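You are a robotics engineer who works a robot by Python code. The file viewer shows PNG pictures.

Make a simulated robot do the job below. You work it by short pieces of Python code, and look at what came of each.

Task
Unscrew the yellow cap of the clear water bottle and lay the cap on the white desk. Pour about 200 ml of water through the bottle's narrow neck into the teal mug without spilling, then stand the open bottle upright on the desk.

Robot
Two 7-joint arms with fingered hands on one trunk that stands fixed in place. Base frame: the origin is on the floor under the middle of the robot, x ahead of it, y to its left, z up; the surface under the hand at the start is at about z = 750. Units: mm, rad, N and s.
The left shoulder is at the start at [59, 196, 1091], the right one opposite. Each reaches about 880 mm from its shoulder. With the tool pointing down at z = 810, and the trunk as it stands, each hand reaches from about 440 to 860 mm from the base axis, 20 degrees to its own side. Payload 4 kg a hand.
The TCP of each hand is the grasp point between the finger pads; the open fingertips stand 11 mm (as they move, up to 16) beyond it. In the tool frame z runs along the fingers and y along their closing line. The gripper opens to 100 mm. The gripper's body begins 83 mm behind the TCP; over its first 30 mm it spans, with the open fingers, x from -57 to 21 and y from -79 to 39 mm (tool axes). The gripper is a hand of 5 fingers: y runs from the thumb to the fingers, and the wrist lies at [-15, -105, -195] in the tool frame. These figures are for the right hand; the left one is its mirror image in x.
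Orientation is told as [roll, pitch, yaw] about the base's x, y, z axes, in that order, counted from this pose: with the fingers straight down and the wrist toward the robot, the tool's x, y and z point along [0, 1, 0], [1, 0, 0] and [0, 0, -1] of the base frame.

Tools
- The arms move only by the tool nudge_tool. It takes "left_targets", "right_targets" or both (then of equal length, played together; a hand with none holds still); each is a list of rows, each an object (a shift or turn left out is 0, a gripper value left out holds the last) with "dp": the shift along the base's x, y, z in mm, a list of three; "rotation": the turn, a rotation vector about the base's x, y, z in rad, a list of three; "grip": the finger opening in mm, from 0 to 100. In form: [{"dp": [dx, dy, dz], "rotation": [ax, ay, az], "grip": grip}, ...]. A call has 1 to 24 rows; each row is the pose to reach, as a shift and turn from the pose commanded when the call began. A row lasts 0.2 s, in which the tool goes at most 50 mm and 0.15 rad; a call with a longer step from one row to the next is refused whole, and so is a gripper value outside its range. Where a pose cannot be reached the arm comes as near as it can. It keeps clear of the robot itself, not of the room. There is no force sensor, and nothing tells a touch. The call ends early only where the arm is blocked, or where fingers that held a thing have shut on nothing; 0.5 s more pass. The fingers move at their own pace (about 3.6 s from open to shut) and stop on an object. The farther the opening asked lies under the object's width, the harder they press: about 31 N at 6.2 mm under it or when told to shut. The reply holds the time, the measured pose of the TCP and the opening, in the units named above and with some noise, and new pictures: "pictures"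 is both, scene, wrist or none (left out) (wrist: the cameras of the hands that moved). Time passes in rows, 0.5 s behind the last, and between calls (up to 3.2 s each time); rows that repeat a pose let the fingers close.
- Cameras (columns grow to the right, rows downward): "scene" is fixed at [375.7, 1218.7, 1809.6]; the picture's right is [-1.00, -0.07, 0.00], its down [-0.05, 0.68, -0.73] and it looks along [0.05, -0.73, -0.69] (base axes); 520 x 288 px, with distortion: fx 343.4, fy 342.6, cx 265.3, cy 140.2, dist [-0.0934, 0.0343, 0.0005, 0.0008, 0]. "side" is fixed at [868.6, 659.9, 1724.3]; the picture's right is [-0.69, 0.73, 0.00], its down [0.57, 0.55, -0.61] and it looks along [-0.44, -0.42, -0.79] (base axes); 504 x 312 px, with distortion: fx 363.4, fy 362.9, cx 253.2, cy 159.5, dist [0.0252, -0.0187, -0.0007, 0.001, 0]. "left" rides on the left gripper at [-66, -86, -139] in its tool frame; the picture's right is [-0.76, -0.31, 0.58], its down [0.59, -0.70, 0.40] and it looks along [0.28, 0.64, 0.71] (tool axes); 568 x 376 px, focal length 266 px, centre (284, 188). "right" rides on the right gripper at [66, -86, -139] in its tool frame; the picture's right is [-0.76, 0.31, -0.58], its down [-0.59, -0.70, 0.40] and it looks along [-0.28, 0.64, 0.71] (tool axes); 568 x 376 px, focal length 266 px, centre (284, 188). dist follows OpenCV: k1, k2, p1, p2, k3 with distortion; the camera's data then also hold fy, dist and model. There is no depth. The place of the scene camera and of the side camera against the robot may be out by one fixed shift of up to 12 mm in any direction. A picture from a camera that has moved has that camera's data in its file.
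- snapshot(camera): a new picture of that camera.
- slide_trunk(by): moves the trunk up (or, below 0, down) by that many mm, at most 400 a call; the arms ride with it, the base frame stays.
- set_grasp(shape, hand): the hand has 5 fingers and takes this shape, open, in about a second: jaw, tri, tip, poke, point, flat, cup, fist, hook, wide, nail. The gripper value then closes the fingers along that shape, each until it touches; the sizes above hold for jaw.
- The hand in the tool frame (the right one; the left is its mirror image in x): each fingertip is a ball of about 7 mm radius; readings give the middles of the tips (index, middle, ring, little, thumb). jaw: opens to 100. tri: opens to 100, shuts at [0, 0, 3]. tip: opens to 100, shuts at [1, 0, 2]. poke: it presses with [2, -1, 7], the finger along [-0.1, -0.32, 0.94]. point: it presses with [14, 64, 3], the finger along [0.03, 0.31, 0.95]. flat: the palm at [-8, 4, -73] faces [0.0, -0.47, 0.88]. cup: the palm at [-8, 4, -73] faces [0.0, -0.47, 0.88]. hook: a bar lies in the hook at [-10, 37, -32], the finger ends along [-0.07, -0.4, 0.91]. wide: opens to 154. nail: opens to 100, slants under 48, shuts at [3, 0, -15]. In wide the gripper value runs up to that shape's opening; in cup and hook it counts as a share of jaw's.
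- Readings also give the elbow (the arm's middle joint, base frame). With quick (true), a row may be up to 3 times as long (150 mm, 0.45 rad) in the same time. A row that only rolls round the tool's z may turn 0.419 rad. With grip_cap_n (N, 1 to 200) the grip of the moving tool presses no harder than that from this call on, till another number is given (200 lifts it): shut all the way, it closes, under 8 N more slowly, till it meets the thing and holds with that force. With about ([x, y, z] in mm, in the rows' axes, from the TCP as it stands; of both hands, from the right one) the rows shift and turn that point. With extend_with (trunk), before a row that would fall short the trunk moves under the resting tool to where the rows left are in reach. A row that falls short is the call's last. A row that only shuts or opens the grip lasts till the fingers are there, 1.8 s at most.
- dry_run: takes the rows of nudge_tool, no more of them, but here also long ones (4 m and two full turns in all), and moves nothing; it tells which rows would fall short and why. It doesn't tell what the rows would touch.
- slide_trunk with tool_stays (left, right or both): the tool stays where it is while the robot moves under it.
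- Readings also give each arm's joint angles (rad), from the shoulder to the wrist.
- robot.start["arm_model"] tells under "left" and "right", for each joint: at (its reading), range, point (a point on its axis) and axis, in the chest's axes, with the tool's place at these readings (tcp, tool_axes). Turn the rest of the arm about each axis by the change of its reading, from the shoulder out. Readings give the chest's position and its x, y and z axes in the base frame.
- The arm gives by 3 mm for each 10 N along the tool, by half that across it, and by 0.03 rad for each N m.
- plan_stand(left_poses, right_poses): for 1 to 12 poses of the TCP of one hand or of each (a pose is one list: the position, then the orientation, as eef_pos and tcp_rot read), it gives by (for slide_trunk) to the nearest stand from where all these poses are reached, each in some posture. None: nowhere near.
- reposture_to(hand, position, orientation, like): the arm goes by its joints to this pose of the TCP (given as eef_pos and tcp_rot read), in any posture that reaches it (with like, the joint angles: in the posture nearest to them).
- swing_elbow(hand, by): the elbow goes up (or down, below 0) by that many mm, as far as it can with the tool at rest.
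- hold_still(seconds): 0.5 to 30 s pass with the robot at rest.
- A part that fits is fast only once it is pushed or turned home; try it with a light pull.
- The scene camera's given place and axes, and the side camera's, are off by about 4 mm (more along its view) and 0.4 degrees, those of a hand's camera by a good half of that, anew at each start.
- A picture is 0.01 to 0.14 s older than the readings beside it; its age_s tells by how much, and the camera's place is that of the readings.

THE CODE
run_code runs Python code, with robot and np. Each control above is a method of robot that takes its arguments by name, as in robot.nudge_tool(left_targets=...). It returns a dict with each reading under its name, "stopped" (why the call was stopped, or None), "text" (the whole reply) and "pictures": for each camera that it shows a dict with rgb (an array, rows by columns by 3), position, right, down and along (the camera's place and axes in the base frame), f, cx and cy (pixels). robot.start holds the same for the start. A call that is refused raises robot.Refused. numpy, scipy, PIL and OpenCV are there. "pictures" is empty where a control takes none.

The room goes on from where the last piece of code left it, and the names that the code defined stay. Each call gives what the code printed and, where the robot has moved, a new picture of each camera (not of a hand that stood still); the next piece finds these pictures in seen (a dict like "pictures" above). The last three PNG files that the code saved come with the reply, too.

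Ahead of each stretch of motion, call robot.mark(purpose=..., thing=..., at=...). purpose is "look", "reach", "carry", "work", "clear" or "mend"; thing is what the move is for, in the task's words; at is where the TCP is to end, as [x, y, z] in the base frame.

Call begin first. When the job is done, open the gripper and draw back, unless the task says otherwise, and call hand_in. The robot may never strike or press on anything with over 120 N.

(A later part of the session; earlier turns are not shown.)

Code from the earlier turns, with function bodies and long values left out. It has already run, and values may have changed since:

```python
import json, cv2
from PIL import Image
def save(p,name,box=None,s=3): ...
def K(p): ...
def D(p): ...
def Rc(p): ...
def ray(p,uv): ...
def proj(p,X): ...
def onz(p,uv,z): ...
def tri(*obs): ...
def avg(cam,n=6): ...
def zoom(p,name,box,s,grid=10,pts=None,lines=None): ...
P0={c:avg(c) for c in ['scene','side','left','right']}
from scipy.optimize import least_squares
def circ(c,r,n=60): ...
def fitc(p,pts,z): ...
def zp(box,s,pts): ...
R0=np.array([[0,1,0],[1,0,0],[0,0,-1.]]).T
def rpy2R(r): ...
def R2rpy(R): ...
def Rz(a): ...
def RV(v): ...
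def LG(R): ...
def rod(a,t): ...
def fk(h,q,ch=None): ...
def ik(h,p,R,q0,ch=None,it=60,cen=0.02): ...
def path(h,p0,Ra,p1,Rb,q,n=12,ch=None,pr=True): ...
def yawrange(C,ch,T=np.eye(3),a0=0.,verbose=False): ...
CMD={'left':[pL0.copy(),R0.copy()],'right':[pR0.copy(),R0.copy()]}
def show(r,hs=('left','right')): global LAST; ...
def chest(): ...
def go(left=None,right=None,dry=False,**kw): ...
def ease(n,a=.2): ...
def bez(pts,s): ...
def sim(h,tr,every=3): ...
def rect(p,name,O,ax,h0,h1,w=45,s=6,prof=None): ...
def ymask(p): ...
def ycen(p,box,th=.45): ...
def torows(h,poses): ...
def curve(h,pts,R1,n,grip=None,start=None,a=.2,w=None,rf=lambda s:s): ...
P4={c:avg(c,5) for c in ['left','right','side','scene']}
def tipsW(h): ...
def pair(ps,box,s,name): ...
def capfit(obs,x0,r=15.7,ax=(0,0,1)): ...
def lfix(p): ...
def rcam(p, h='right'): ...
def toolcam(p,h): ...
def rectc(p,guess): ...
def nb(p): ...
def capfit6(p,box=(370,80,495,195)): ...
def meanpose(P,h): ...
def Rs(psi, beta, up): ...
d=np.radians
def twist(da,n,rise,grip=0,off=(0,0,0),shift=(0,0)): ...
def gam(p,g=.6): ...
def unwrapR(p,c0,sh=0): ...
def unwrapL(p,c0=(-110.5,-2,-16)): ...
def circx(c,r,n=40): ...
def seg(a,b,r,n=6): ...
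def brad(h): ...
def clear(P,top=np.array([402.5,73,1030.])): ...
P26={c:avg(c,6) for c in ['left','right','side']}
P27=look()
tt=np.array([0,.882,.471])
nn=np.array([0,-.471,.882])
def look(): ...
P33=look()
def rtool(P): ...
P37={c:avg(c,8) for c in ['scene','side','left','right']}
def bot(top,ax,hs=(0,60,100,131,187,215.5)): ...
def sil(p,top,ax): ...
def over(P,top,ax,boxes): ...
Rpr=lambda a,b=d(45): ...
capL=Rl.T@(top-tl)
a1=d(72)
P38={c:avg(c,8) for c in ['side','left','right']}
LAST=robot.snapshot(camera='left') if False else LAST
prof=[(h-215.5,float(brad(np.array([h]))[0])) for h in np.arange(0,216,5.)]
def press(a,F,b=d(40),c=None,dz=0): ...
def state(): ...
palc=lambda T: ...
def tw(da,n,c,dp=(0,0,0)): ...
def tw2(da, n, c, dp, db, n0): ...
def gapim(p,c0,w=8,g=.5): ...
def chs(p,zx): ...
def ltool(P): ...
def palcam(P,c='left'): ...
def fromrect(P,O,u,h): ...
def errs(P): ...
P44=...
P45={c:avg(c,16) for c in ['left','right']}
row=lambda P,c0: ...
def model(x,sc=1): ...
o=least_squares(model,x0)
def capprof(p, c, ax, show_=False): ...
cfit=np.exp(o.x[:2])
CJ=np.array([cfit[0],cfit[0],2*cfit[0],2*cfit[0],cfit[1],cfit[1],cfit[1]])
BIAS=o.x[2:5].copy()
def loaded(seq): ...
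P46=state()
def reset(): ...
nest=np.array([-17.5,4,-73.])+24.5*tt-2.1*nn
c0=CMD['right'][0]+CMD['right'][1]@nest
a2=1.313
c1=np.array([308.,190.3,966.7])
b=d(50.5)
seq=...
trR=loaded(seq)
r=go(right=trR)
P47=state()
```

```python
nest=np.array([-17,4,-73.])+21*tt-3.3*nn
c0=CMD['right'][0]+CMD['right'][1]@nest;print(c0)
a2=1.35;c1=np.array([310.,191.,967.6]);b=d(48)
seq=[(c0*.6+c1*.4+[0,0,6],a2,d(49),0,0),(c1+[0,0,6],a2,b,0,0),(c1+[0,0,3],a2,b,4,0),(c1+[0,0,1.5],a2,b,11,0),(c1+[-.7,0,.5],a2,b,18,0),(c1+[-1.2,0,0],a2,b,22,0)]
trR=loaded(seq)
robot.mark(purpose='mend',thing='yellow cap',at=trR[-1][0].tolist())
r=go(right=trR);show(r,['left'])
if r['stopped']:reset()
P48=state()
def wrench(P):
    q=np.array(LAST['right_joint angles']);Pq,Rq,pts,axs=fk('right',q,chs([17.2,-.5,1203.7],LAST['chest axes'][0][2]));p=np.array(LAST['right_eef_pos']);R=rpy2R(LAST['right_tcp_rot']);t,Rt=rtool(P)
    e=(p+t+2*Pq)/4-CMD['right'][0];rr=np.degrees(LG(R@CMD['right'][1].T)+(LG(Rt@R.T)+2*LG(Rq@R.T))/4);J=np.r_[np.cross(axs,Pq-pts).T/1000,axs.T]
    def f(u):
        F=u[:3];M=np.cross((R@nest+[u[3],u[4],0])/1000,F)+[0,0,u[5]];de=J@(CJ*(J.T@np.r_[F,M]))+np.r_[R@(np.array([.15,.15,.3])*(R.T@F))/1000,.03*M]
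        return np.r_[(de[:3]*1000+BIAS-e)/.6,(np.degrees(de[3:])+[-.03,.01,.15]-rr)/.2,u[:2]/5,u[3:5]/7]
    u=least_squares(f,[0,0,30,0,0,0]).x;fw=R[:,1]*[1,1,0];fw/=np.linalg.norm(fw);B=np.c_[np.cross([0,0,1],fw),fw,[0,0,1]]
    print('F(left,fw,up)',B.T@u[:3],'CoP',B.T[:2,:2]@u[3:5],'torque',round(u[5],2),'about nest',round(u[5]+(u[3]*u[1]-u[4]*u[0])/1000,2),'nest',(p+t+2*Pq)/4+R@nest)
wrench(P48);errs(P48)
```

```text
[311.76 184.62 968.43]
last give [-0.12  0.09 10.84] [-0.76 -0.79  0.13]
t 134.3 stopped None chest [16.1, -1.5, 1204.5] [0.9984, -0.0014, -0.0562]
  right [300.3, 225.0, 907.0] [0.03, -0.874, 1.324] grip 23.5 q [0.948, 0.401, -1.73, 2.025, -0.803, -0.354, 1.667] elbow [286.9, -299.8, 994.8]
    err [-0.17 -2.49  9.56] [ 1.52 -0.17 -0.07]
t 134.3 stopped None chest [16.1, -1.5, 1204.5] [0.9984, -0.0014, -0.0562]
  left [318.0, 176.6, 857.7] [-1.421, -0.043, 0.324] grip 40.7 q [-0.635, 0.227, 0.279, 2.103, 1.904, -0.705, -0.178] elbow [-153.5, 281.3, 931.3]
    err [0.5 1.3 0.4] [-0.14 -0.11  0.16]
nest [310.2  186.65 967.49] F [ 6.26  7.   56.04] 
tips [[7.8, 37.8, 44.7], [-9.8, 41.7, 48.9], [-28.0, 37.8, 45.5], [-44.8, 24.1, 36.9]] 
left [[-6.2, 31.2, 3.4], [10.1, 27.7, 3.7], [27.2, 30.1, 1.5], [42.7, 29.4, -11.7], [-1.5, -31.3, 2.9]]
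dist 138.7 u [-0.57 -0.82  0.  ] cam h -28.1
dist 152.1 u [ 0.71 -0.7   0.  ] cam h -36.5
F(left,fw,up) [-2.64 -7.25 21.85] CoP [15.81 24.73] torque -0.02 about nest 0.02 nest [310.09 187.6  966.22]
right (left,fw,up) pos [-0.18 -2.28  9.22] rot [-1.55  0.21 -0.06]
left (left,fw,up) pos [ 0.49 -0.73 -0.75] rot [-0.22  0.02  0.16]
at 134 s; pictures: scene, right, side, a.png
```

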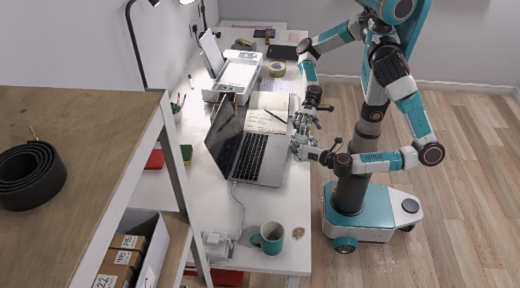

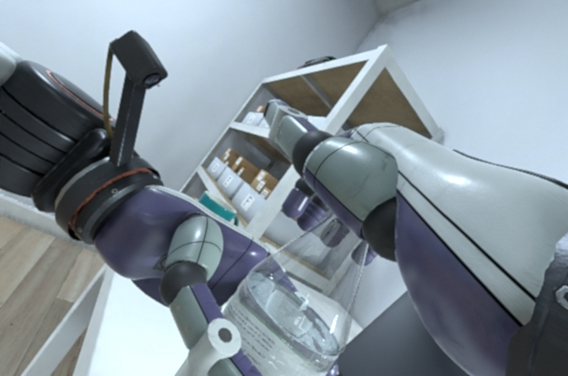

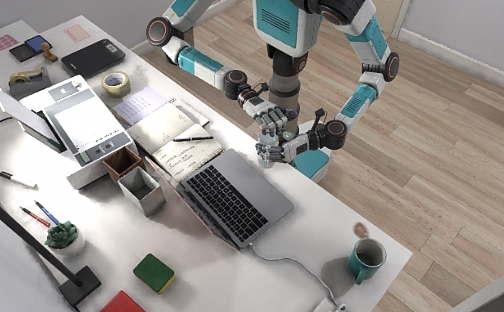

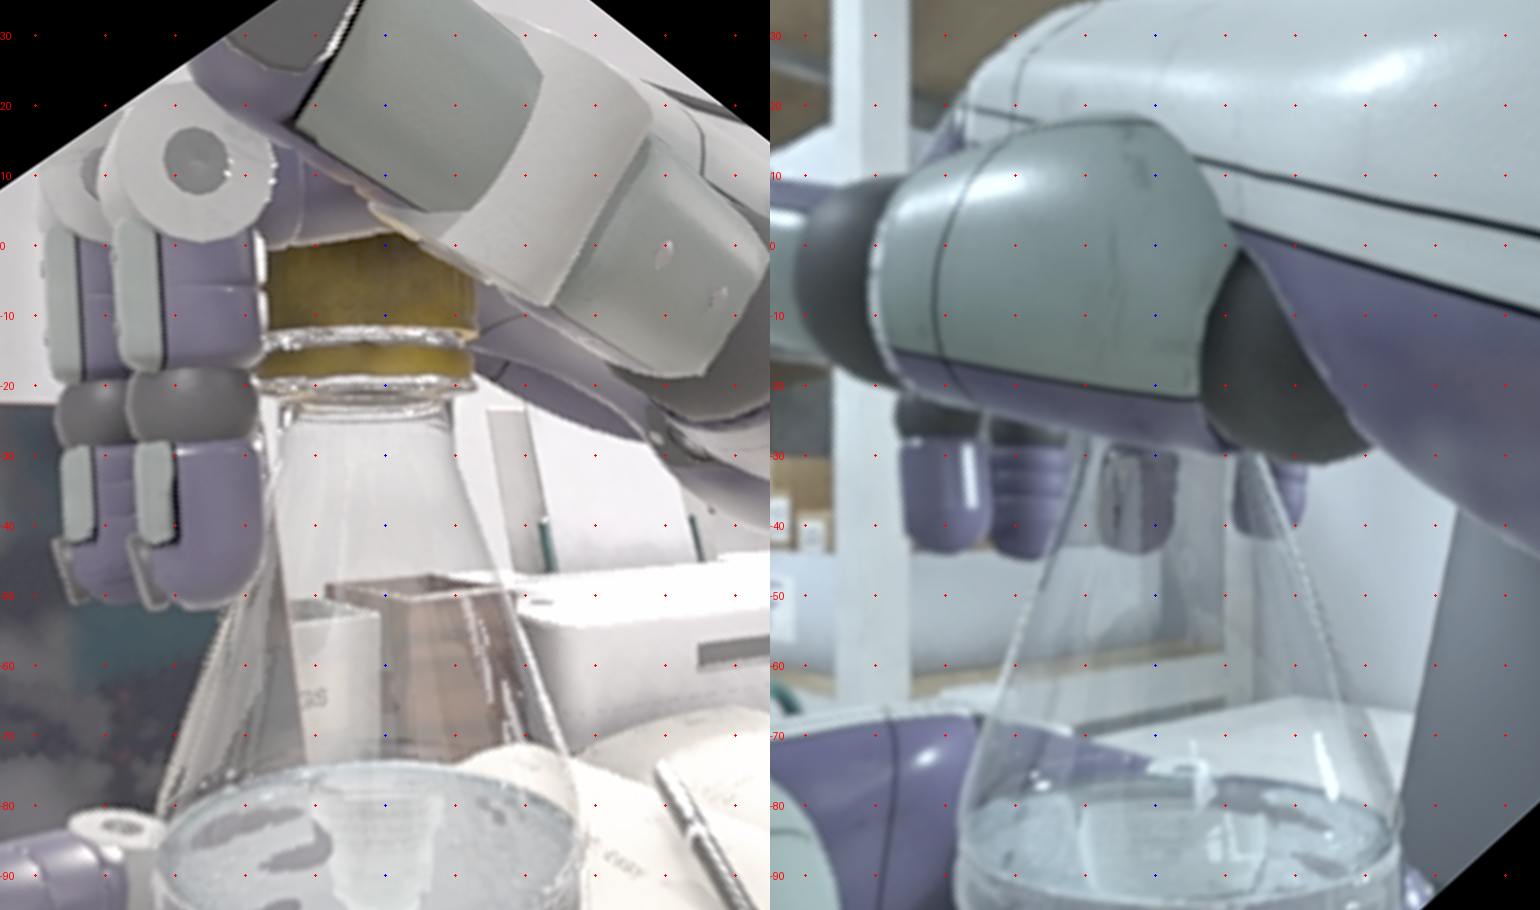

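```python
trR=tw2(d(26),7,[311,193.5,957],(-2.,-.5,-10.5),d(1.5),4)
robot.mark(purpose='work',thing='yellow cap',at=trR[-1][0].tolist())
r=go(right=trR);show(r,['left'])
if r['stopped']:reset()
P49=state();wrench(P49);errs(P49)
pair([gam(P48['left'],1.2),gam(P49['left'],1.2)],(220,150,370,310),5,'b.png')
```

```text
t 136.8 stopped None chest [17.3, -1.0, 1205.0] [0.9984, 0.0002, -0.0566]
  right [288.5, 219.9, 904.5] [-0.002, -0.893, 1.802] grip 22.9 q [0.759, 0.368, -1.353, 1.808, -0.97, 0.476, 1.733] elbow [257.0, -292.2, 955.7]
    err [ 4.21 -0.55 16.74] [ 1.3  -0.73 -0.07]
t 136.8 stopped None chest [17.3, -1.0, 1205.0] [0.9984, 0.0002, -0.0566]
  left [317.8, 176.2, 857.7] [-1.419, -0.042, 0.325] grip 40.4 q [-0.637, 0.227, 0.279, 2.107, 1.902, -0.705, -0.178] elbow [-153.9, 282.4, 928.8]
    err [0.3 0.9 0.4] [-0.05 -0.02  0.23]
nest [313.25 188.38 964.68] F [23.31 29.62 96.49] 
tips [[7.8, 37.8, 44.7], [-10.1, 40.4, 48.1], [-27.2, 34.5, 46.2], [-44.8, 24.1, 36.9]] 
left [[-6.2, 31.2, 3.4], [10.8, 28.1, 4.1], [27.2, 30.1, 1.5], [42.7, 29.4, -11.7], [0.0, -31.4, 2.7]]
dist 138.5 u [-0.56 -0.83  0.  ] cam h -27.7
dist 150.7 u [ 0.95 -0.3   0.  ] cam h -43.4
F(left,fw,up) [-5.08 -4.7  39.35] CoP [ 0.39 23.95] torque 0.01 about nest -0.11 nest [312.83 187.55 964.99]
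right (left,fw,up) pos [-3.12 -2.42 16.95] rot [-1.05 -1.   -0.09]
left (left,fw,up) pos [ 0.18 -0.41 -0.21] rot [-0.05  0.08  0.26]
at 137 s; pictures: scene, right, side, a.png, b.png
```

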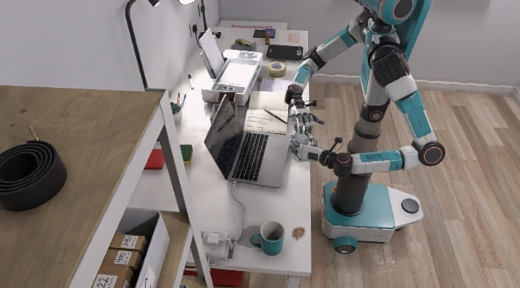

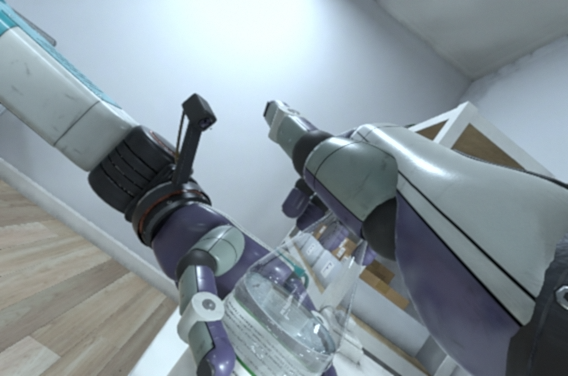

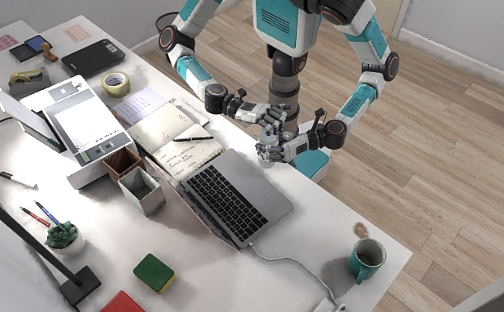

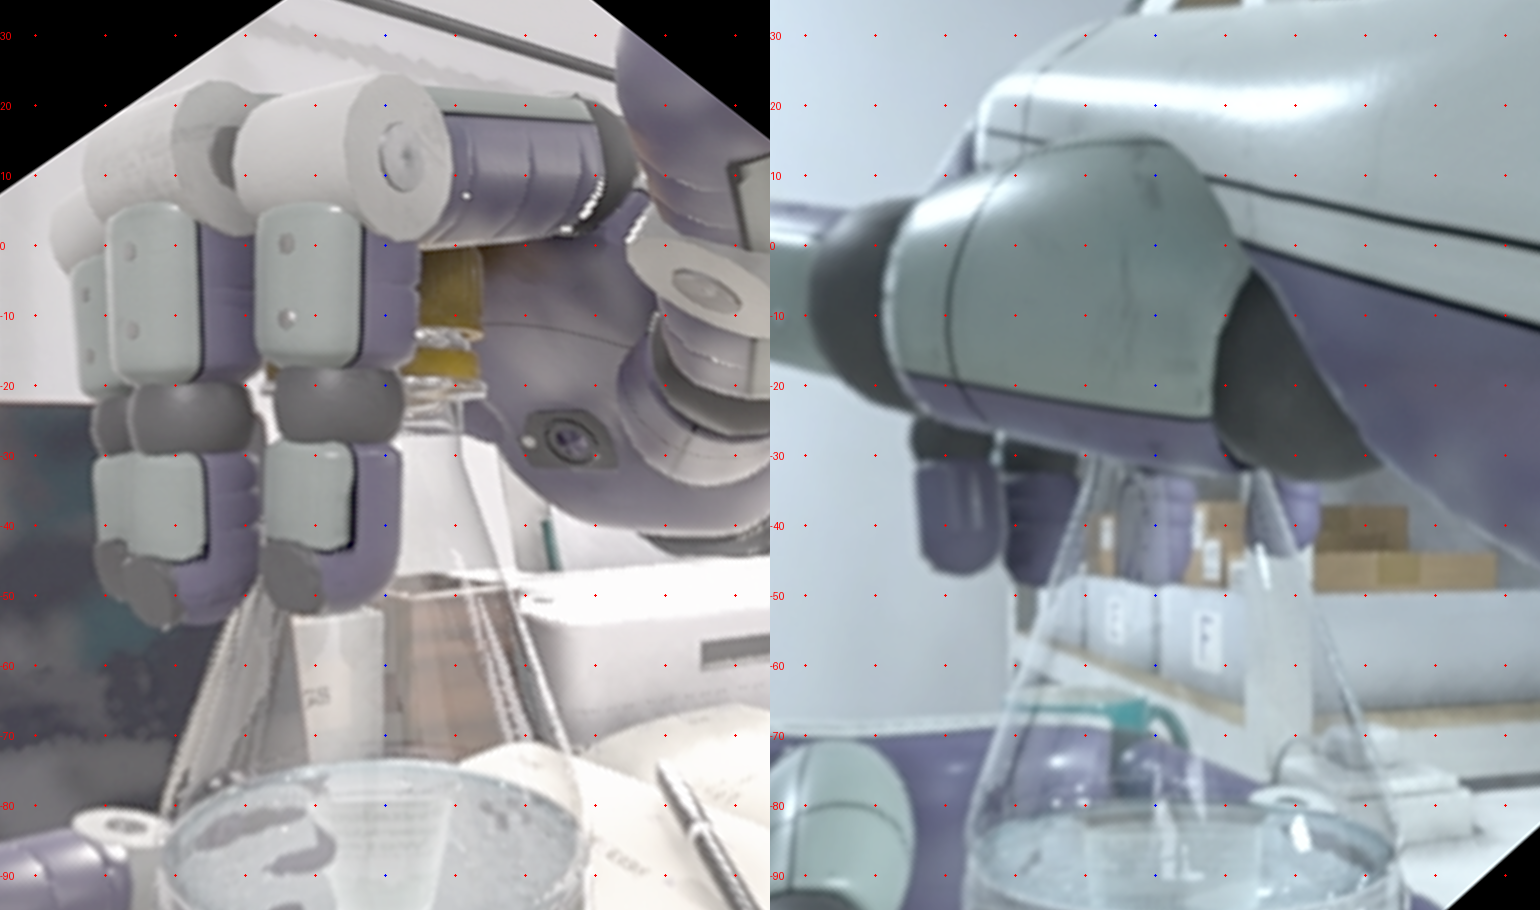

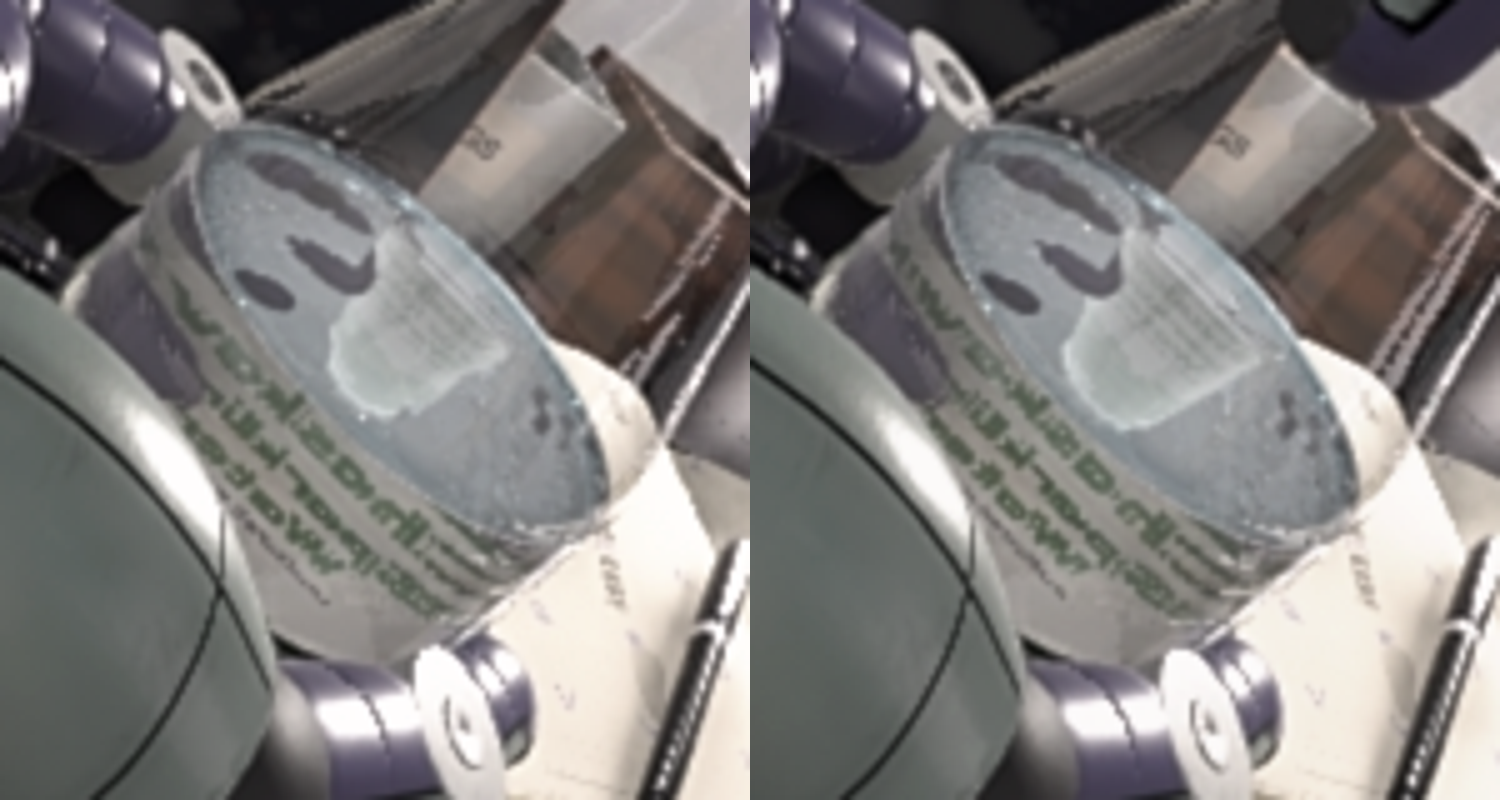

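```python
p0,Ra=CMD['right'];pm=np.array(LAST['right_eef_pos']);Rm_=rpy2R(LAST['right_tcp_rot'])
capw=np.array([312.,191.5,967]);ct_=Rm_.T@(capw-pm);c=p0+Ra@ct_;print(ct_,c)
trR=[]
for s in ease(10,.2):
    k=min(1,2.5*s);R=Rz(d(55)*s)@Ra;trR.append((c+np.array([.8,.5,5.5])*k-R@ct_,R,None))
robot.mark(purpose='work',thing='yellow cap',at=trR[-1][0].tolist())
t=go(right=trR,dry=True)
if t.startswith('every'):
    r=go(right=trR);show(r,['left'])
    if r['stopped']:reset()
    P50=state();wrench(P50);errs(P50)
    Image.fromarray(np.hstack([gapim(p,capL+[0,0,-2]) for p in (P38['left'],P45['left'],P44['left'],P50['left'])])).save('b.png')
```

```text
[-16.5   27.97 -64.89] [308.62 193.5  950.58]
every row is in reach
t 139.5 stopped None chest [15.6, -1.1, 1205.6] [0.9985, -0.001, -0.0554]
  right [276.7, 190.4, 904.9] [-0.012, -0.879, 2.768] grip 23.4 q [1.047, -0.075, -1.459, 1.011, -0.634, 1.644, 1.382] elbow [325.5, -141.6, 1021.3]
    err [ 3.32  0.87 11.64] [ 1.39 -0.24 -0.16]
t 139.5 stopped None chest [15.6, -1.1, 1205.6] [0.9985, -0.001, -0.0554]
  left [317.6, 176.3, 857.9] [-1.42, -0.043, 0.325] grip 40.2 q [-0.635, 0.227, 0.278, 2.105, 1.899, -0.703, -0.176] elbow [-152.0, 282.4, 928.5]
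    err [0.1 1.  0.6] [-0.09 -0.09  0.22]
nest [315.79 192.48 965.68] F [-0.98 17.72 65.86] 
tips [[7.8, 37.8, 44.7], [-10.8, 42.1, 48.1], [-26.7, 36.1, 46.7], [-44.8, 24.1, 36.9]] 
left [[-6.2, 31.2, 3.4], [10.8, 28.1, 4.1], [27.2, 30.1, 1.5], [43.3, 30.9, -12.9], [0.3, -30.6, 3.4]]
dist 138.8 u [-0.56 -0.83  0.  ] cam h -27.7
dist 154.8 u [ 0.79  0.62 -0.  ] cam h -41.2
F(left,fw,up) [-3.23 -5.34 30.39] CoP [-3.27 11.9 ] torque -0.08 about nest -0.14 nest [315.84 192.76 965.45]
right (left,fw,up) pos [-1.54 -1.93 12.01] rot [-0.31 -1.35 -0.17]
left (left,fw,up) pos [ 0.07 -0.56 -0.04] rot [-0.08  0.09  0.27]
at 140 s; pictures: scene, right, side, a.png, b.png
```

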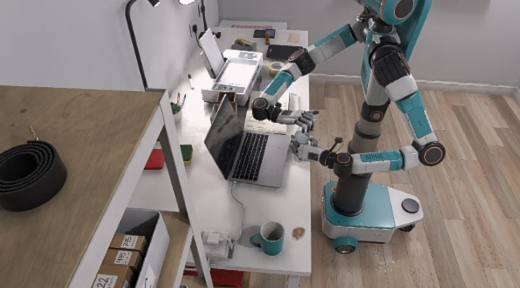

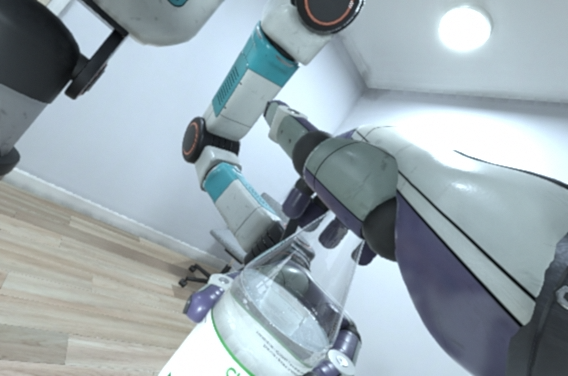

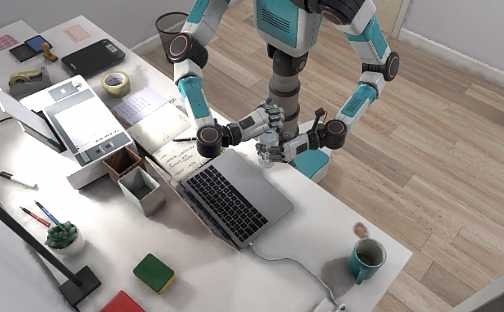

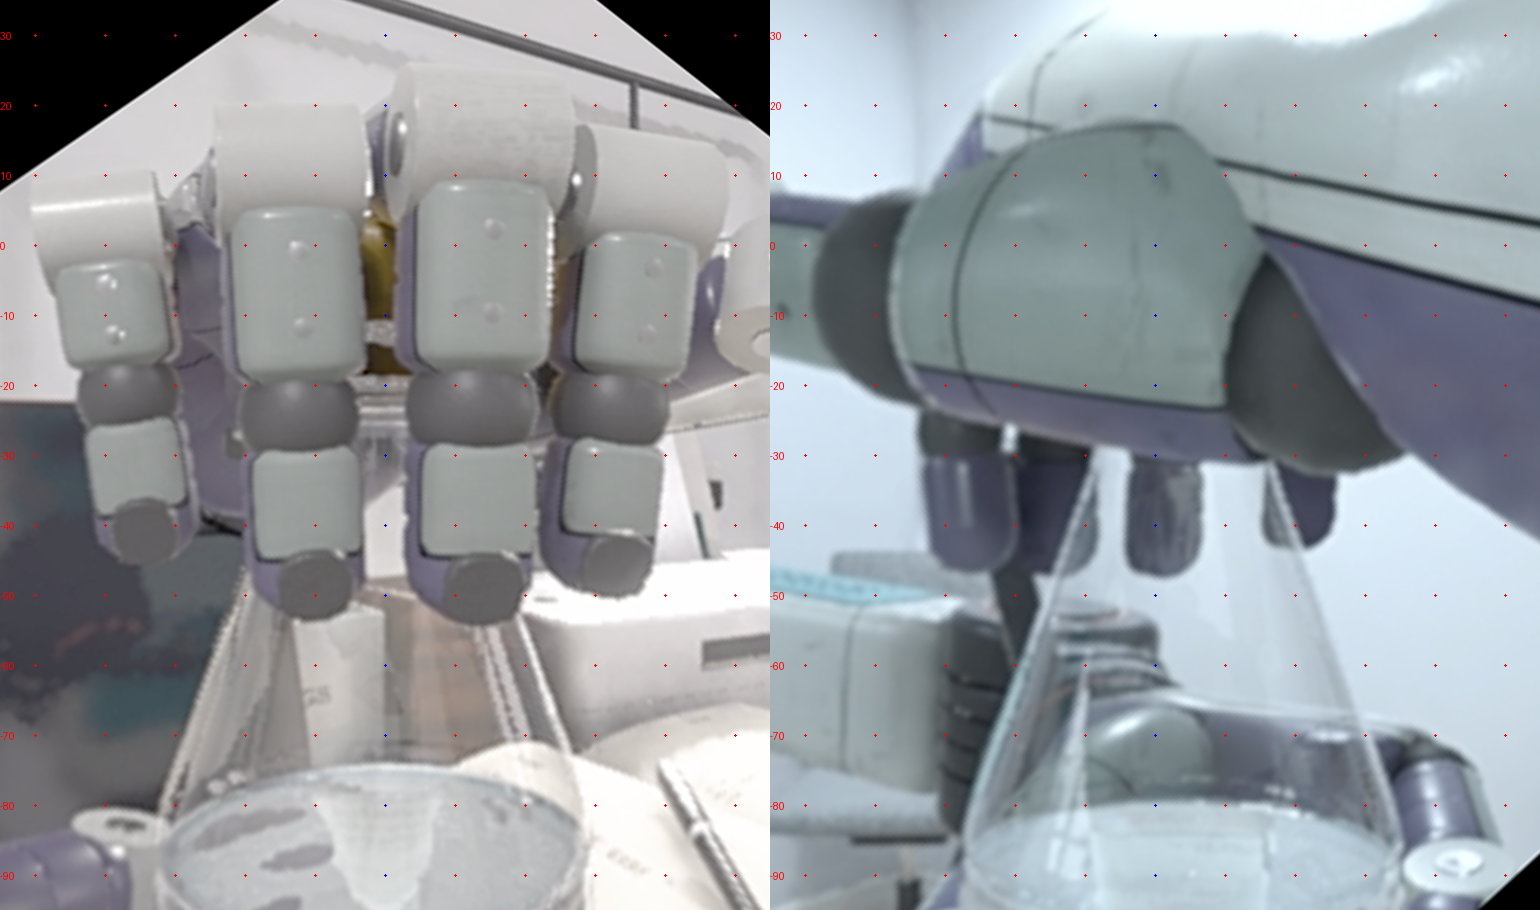

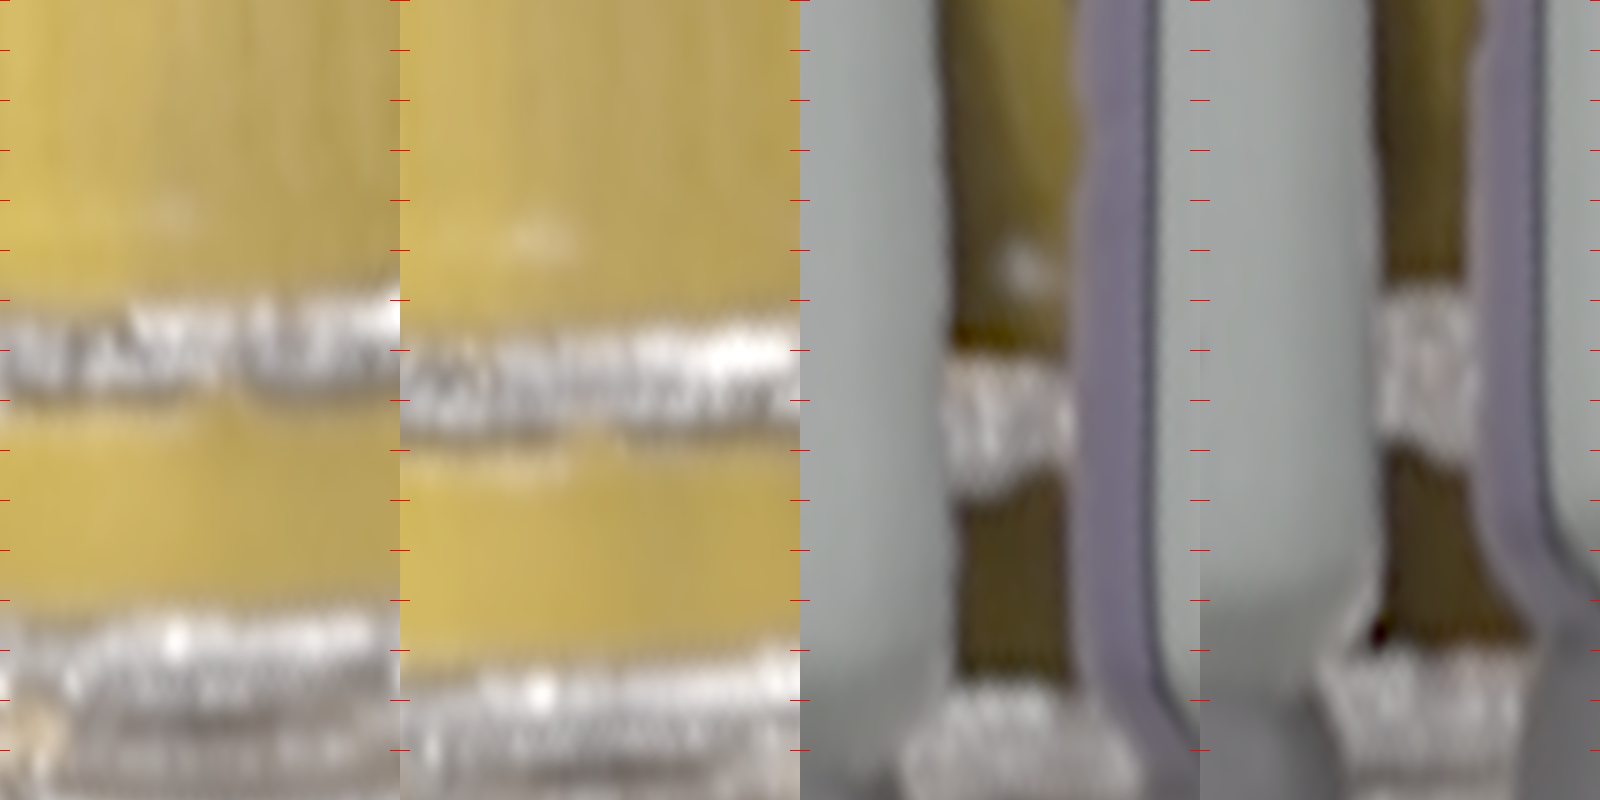

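```python
pL,RL=CMD['left'];pR,RR=CMD['right'];capw=np.array([311.,192,969]);capL2=RL.T@(capw-pL);print(capL2)
for C2 in ([403,65,1030],[400,110,1010],[380,140,1005]):
    C2=np.array(C2,float);print(C2)
    rowsR=[(pR+[0,0,100],RR)]+[(C2+[0,0,dz],Rz(a)@R0) for a,dz in [(-3.8,60),(-4.5,35)]+[(a,-4) for a in np.arange(-4.5,1.35,.29)]]
    t=go(left=[(pL,RL)]+[(C2-RL@capL2,RL)]*(len(rowsR)-1),right=rowsR,dry=True)
    q=np.array(LAST['right_joint angles']);pp,R_=pR,RR
    for i,P in enumerate(rowsR):
        q=path('right',pp,R_,P[0],P[1],q,n=4,ch=chest(),pr=i in(1,2,8,13,18,23));pp,R_=P
```

```text
[-107.61    3.79  -34.68]
[ 403.   65. 1030.]
every row is in reach
[ 1.76  0.32 -1.52  1.56 -0.83  1.45  1.9 ] 0.0 0.0 elbow [ 367. -277. 1251.] wrist [ 495.   12. 1285.] [ 469.   33. 1241.]
[ 1.88  0.5  -1.71  1.88 -1.04  0.92  2.59] 0.0 0.0 elbow [ 341. -337. 1278.] wrist [ 440.  -35. 1260.] [ 433.   -2. 1216.]
[ 1.75  0.1  -1.69  1.36 -0.84  1.75  1.19] 0.0 0.0 elbow [ 377. -201. 1243.] wrist [ 506.   90. 1221.] [ 473.   87. 1177.]
[ 2.06 -0.14 -1.97  1.56 -1.11  1.8  -0.04] 0.0 0.0 elbow [ 345. -123. 1336.] wrist [ 391.  171. 1221.] [ 390.  138. 1177.]
[ 2.15  0.13 -1.95  2.14 -1.85  1.39 -0.96] 0.0 0.0 elbow [ 339. -214. 1366.] wrist [ 297.   66. 1221.] [ 329.   61. 1177.]
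[ 1.89  0.54 -1.81  2.08 -1.59  0.75 -2.86] 0.0 0.0 elbow [ 336. -349. 1278.] wrist [ 389.  -40. 1221.] [ 398.   -8. 1177.]
[ 400.  110. 1010.]
every row is in reach
[ 1.74  0.2  -1.55  1.49 -0.86  1.39  1.91] 0.0 0.0 elbow [ 375. -238. 1245.] wrist [ 492.   57. 1265.] [ 466.   78. 1221.]
[ 1.87  0.37 -1.76  1.82 -1.07  0.84  2.63] 0.0 0.0 elbow [ 357. -295. 1279.] wrist [ 437.   10. 1240.] [ 430.   43. 1196.]
[ 1.7  -0.03 -1.7   1.23 -0.86  1.73  1.18] 0.0 0.0 elbow [ 376. -156. 1228.] wrist [ 503.  135. 1201.] [ 470.  132. 1157.]
[ 1.99 -0.27 -1.96  1.4  -1.14  1.83 -0.03] 0.0 0.0 elbow [ 342.  -81. 1308.] wrist [ 388.  216. 1201.] [ 387.  182. 1157.]
[ 2.09 -0.01 -1.94  2.02 -1.85  1.4  -0.93] 0.0 0.0 elbow [ 346. -166. 1349.] wrist [ 294.  111. 1201.] [ 326.  106. 1157.]
[ 1.9   0.39 -1.87  2.01 -1.67  0.68 -2.73] 0.0 0.0 elbow [ 354. -301. 1284.] wrist [ 386.    5. 1201.] [ 395.   37. 1157.]
[ 380.  140. 1005.]
every row is in reach
[ 1.75  0.14 -1.56  1.5  -0.86  1.33  1.96] 0.0 0.0 elbow [ 376. -216. 1246.] wrist [ 472.   87. 1260.] [ 446.  108. 1216.]
[ 1.91  0.29 -1.8   1.83 -1.08  0.76  2.71] 0.0 0.0 elbow [ 361. -268. 1292.] wrist [ 417.   40. 1235.] [ 410.   73. 1191.]
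[ 1.69 -0.1  -1.69  1.22 -0.86  1.7   1.23] 0.0 0.0 elbow [ 373. -133. 1224.] wrist [ 483.  165. 1196.] [ 450.  162. 1152.]
[ 1.96 -0.35 -1.93  1.35 -1.13  1.85  0.01] 0.0 0.0 elbow [ 334.  -54. 1297.] wrist [ 368.  246. 1196.] [ 367.  212. 1152.]
[ 2.08 -0.11 -1.92  1.98 -1.82  1.43 -0.88] 0.0 0.0 elbow [ 343. -132. 1344.] wrist [ 274.  141. 1196.] [ 306.  136. 1152.]
[ 1.91  0.29 -1.89  2.01 -1.75  0.66 -2.58] 0.0 0.0 elbow [ 361. -269. 1291.] wrist [ 366.   35. 1196.] [ 375.   66. 1152.]
at 140 s; pictures: scene, side
```

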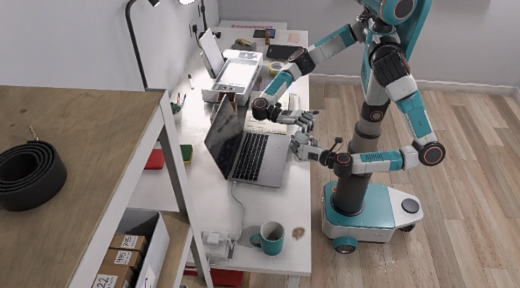

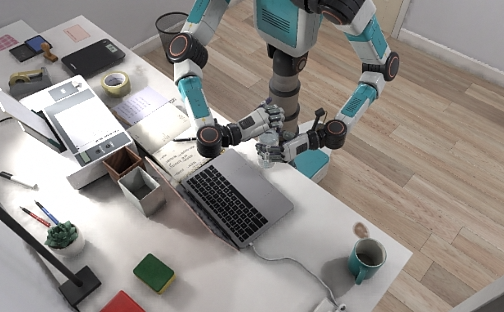

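```python
C2=np.array([400.,110,1010]);a0=-4.55;Rt0=Rz(a0)@R0;pm=np.array(LAST['right_eef_pos'])
N=18;preT=C2+[0,0,38]
trR=curve('right',[pm+[0,0,100],pm+[20,-15,150],preT],Rt0,N,a=.15,rf=lambda s:np.clip((s-.15)/.85,0,1))
trL=[(pL,RL,None)]*5+curve('left',[pL+[0,0,42],pL+[10,-10,44],C2-RL@capL2],RL,N-5,a=.3)
tipsT=np.array(LAST['right_fingertips'])
for A,B in zip(trL,trR):
    ct=A[0]+A[1]@capL2;T=B[0]+tipsT@B[1].T;hs=np.arange(0,216,3.);rr=np.linalg.norm(T[:,:2]-ct[:2],axis=1)
    print(ct.round(),B[0].round(),round(clear(B,ct),1),round(np.hypot(np.maximum(0,rr[:,None]-brad(hs)),T[:,2:3]-(ct[2]-215.5+hs)).min()-8,1))
print(max(np.linalg.norm(LG(b[1]@a[1].T)) for a,b in zip(trR,trR[1:])))
t=go(left=trL,right=trR,dry=True)
```

```text
[311. 192. 969.] [273. 190. 896.] -12.6 3.5
[311. 192. 969.] [274. 190. 906.] -11.0 6.3
[311. 192. 969.] [275. 189. 921.] 3.8 9.5
[311. 192. 969.] [276. 189. 938.] 19.5 6.7
[311. 192. 969.] [278. 188. 954.] 33.2 5.6
[311. 192. 971.] [281. 186. 971.] 39.3 13.7
[311. 192. 977.] [285. 183. 987.] 41.8 21.4
[312. 191. 988.] [ 291.  180. 1002.] 40.9 25.5
[ 317.  186. 1000.] [ 299.  174. 1015.] 38.9 26.2
[ 328.  176. 1007.] [ 310.  168. 1027.] 42.0 30.1
[ 340.  165. 1010.] [ 322.  160. 1036.] 46.6 35.8
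[ 352.  154. 1011.] [ 335.  152. 1042.] 50.0 40.1
[ 363.  143. 1011.] [ 348.  143. 1045.] 52.1 43.0
[ 375.  132. 1011.] [ 362.  134. 1048.] 53.2 44.6
[ 386.  123. 1010.] [ 376.  125. 1049.] 52.2 44.9
[ 394.  116. 1010.] [ 390.  117. 1049.] 48.8 44.3
[ 398.  111. 1010.] [ 397.  112. 1048.] 46.9 43.7
[ 400.  110. 1010.] [ 400.  110. 1048.] 46.3 43.5
0.10112977060427875
every row is in reach
at 140 s; pictures: scene, side
```

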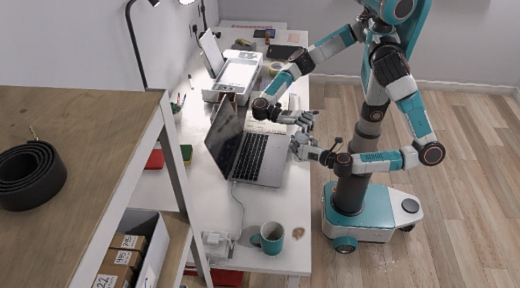

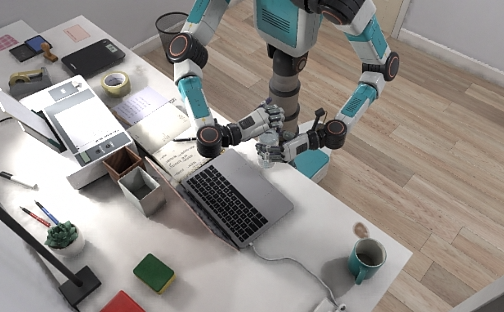

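```python
trR=[(p,R,100) for p,R,g in trR]
robot.mark(purpose='reach',thing='yellow cap',at=preT.tolist())
r=go(left=trL,right=trR)
if r['stopped']:reset()
else:
    r=robot.set_grasp(shape='tri',hand='right');show(r);print(r['right_fingertips'],r['left_fingertips'])
P51={c:avg(c,8) for c in ['side','left','right']}
Image.fromarray(np.hstack([gam(P51['left'],.8)['rgb'],gam(P51['right'],.8)['rgb']])).resize((1704,564),Image.BICUBIC).save('a.png')
```

```text
t 143.6 stopped None chest [18.4, 0.4, 1204.8] [0.9983, -0.0002, -0.0576]
  left [408.8, 94.0, 897.5] [-1.423, -0.044, 0.323] grip 40.2 q [-0.36, 0.278, -0.014, 2.159, 1.326, -0.489, 0.384] elbow [-65.7, 289.3, 890.4]
    err [ 2.3  0.7 -0.8] [-0.24 -0.2   0.1 ]
  right [400.2, 110.4, 1043.5] [0.017, -0.026, 1.72] grip 40.1 q [1.95, 0.382, -1.852, 1.854, -1.004, 0.723, 2.655] elbow [353.0, -296.8, 1298.0]
    err [ 0.2  0.4 -4.5] [ 1.32  1.19 -0.74]
t 144.5 stopped None chest [18.5, 0.4, 1204.8] [0.9983, -0.0002, -0.0577]
  left [408.9, 94.1, 897.7] [-1.423, -0.043, 0.322] grip 39.5 q [-0.36, 0.278, -0.014, 2.159, 1.325, -0.49, 0.384] elbow [-65.7, 289.3, 890.4]
    err [ 2.4  0.8 -0.6] [-0.25 -0.14  0.05]
  right [399.9, 110.4, 1043.9] [0.017, -0.026, 1.72] grip 99.0 q [1.951, 0.382, -1.852, 1.855, -1.002, 0.724, 2.655] elbow [353.0, -296.8, 1298.0]
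    err [-0.1  0.4 -4.1] [ 1.32  1.19 -0.74]
[[8.3, 53.8, 0.0], [-9.0, 56.3, 3.8], [-24.0, -13.9, -35.1], [-35.7, -14.1, -44.7], [3.9, -53.3, 5.0]] [[-6.3, 30.4, 3.7], [10.8, 28.1, 4.1], [27.6, 30.5, 1.2], [43.3, 30.9, -12.9], [0.2, -30.8, 2.8]]
at 145 s; pictures: scene, right, left, side, a.png
```

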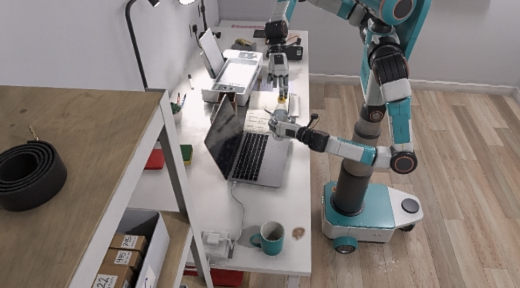

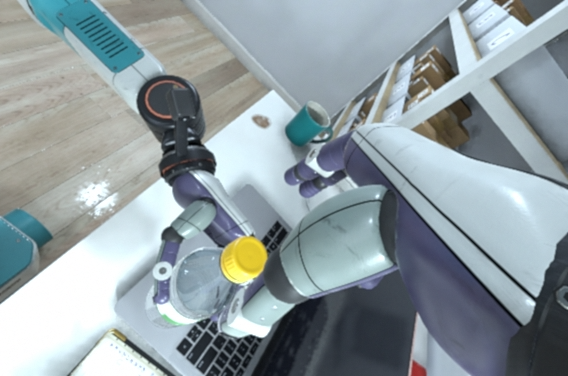

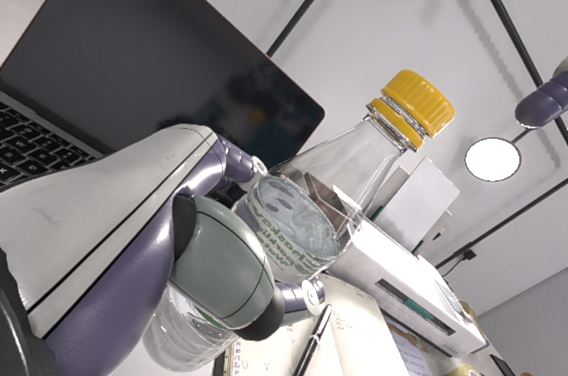

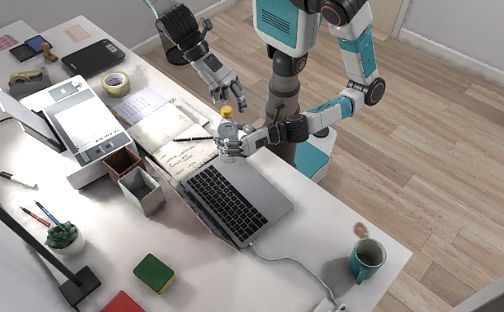

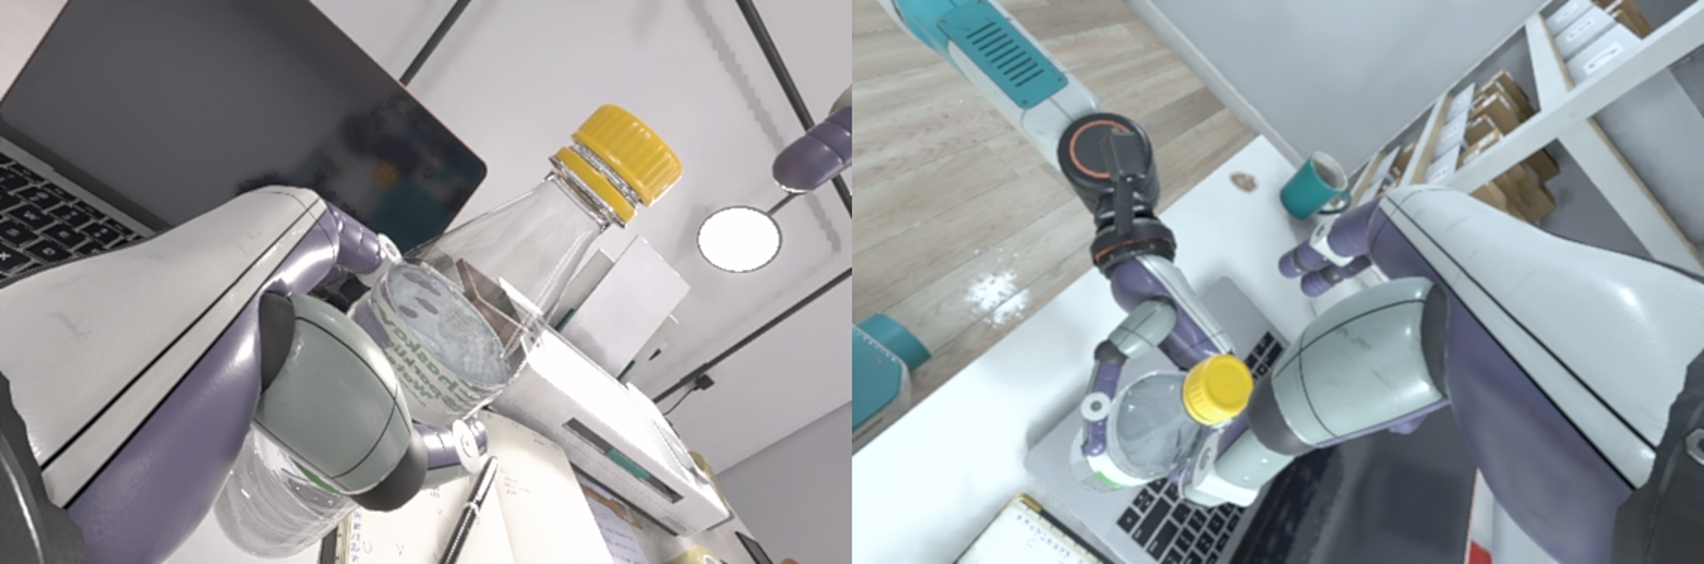

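```python
def best(P,h):
    t,Rt=(rtool if h=='right' else ltool)(P);p=np.array(LAST[h+'_eef_pos']);R=rpy2R(LAST[h+'_tcp_rot']);Pq,Rq,_,_=fk(h,np.array(LAST[h+'_joint angles']),chest())
    return (p+t+Pq)/3,RV((LG(Rt@R.T)+LG(Rq@R.T))/3)@R
def bestcam(P,h):
    t,Rt=best(P,h);q=toolcam(P[h],h);q['position']=t+Rt@q['position']
    for k in ('right','down','along'):q[k]=Rt@q[k]
    return q
for h in CMD:CMD[h]=list(best(P51,h));print(h,CMD[h][0],R2rpy(CMD[h][1]))
pl=bestcam(P51,'left');pr=bestcam(P51,'right')
x,s=capfit([(pl,(360,55,470,160)),(pr,(210,225,280,295))],C2);print(x,s);top=x[:3]+[0,0,.5]
tl,Rl=CMD['left'];print('cap in left tool',Rl.T@(top-tl))
ims=[rect(gam(p,1.1),None,top+o_,[0,0,1],-235,50,w=60,s=3.5,prof=prof) for p,o_ in ((pl,0),(pr,0),(P51['side'],np.array([-7,0,0])),(avg('scene',8),0))]
Image.fromarray(np.hstack([np.array(i) for i in ims])).save('a.png')
fl=onz(pr,(95,197),0);print(fl);c=proj(P0['scene'],fl[None])[0].astype(int);print(c)
pair([P0['scene'],avg('scene',6)],(c[0]-40,c[1]-30,c[0]+40,min(288,c[1]+30)),8,'b.png')
```

```text
left [408.5   93.71 897.33] [-1.42 -0.04  0.32]
right [ 399.55  110.15 1044.3 ] [ 0.02 -0.03  1.72]
[ 399.5   108.94 1007.95   -0.  ] 0.35458163320212316
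cap in left tool [-107.41    1.19  -33.51]
dist 140.0 u [-0.55 -0.83  0.  ] cam h -29.2
dist 109.0 u [ 0.89 -0.45  0.  ] cam h 173.5
dist 728.2 u [-0.76  0.65  0.  ] cam h 715.8
dist 1110.0 u [-1.   -0.02  0.  ] cam h 801.1
[ 19.61 419.98   0.  ]
[341 286]
at 145 s; pictures: a.png, b.png
```

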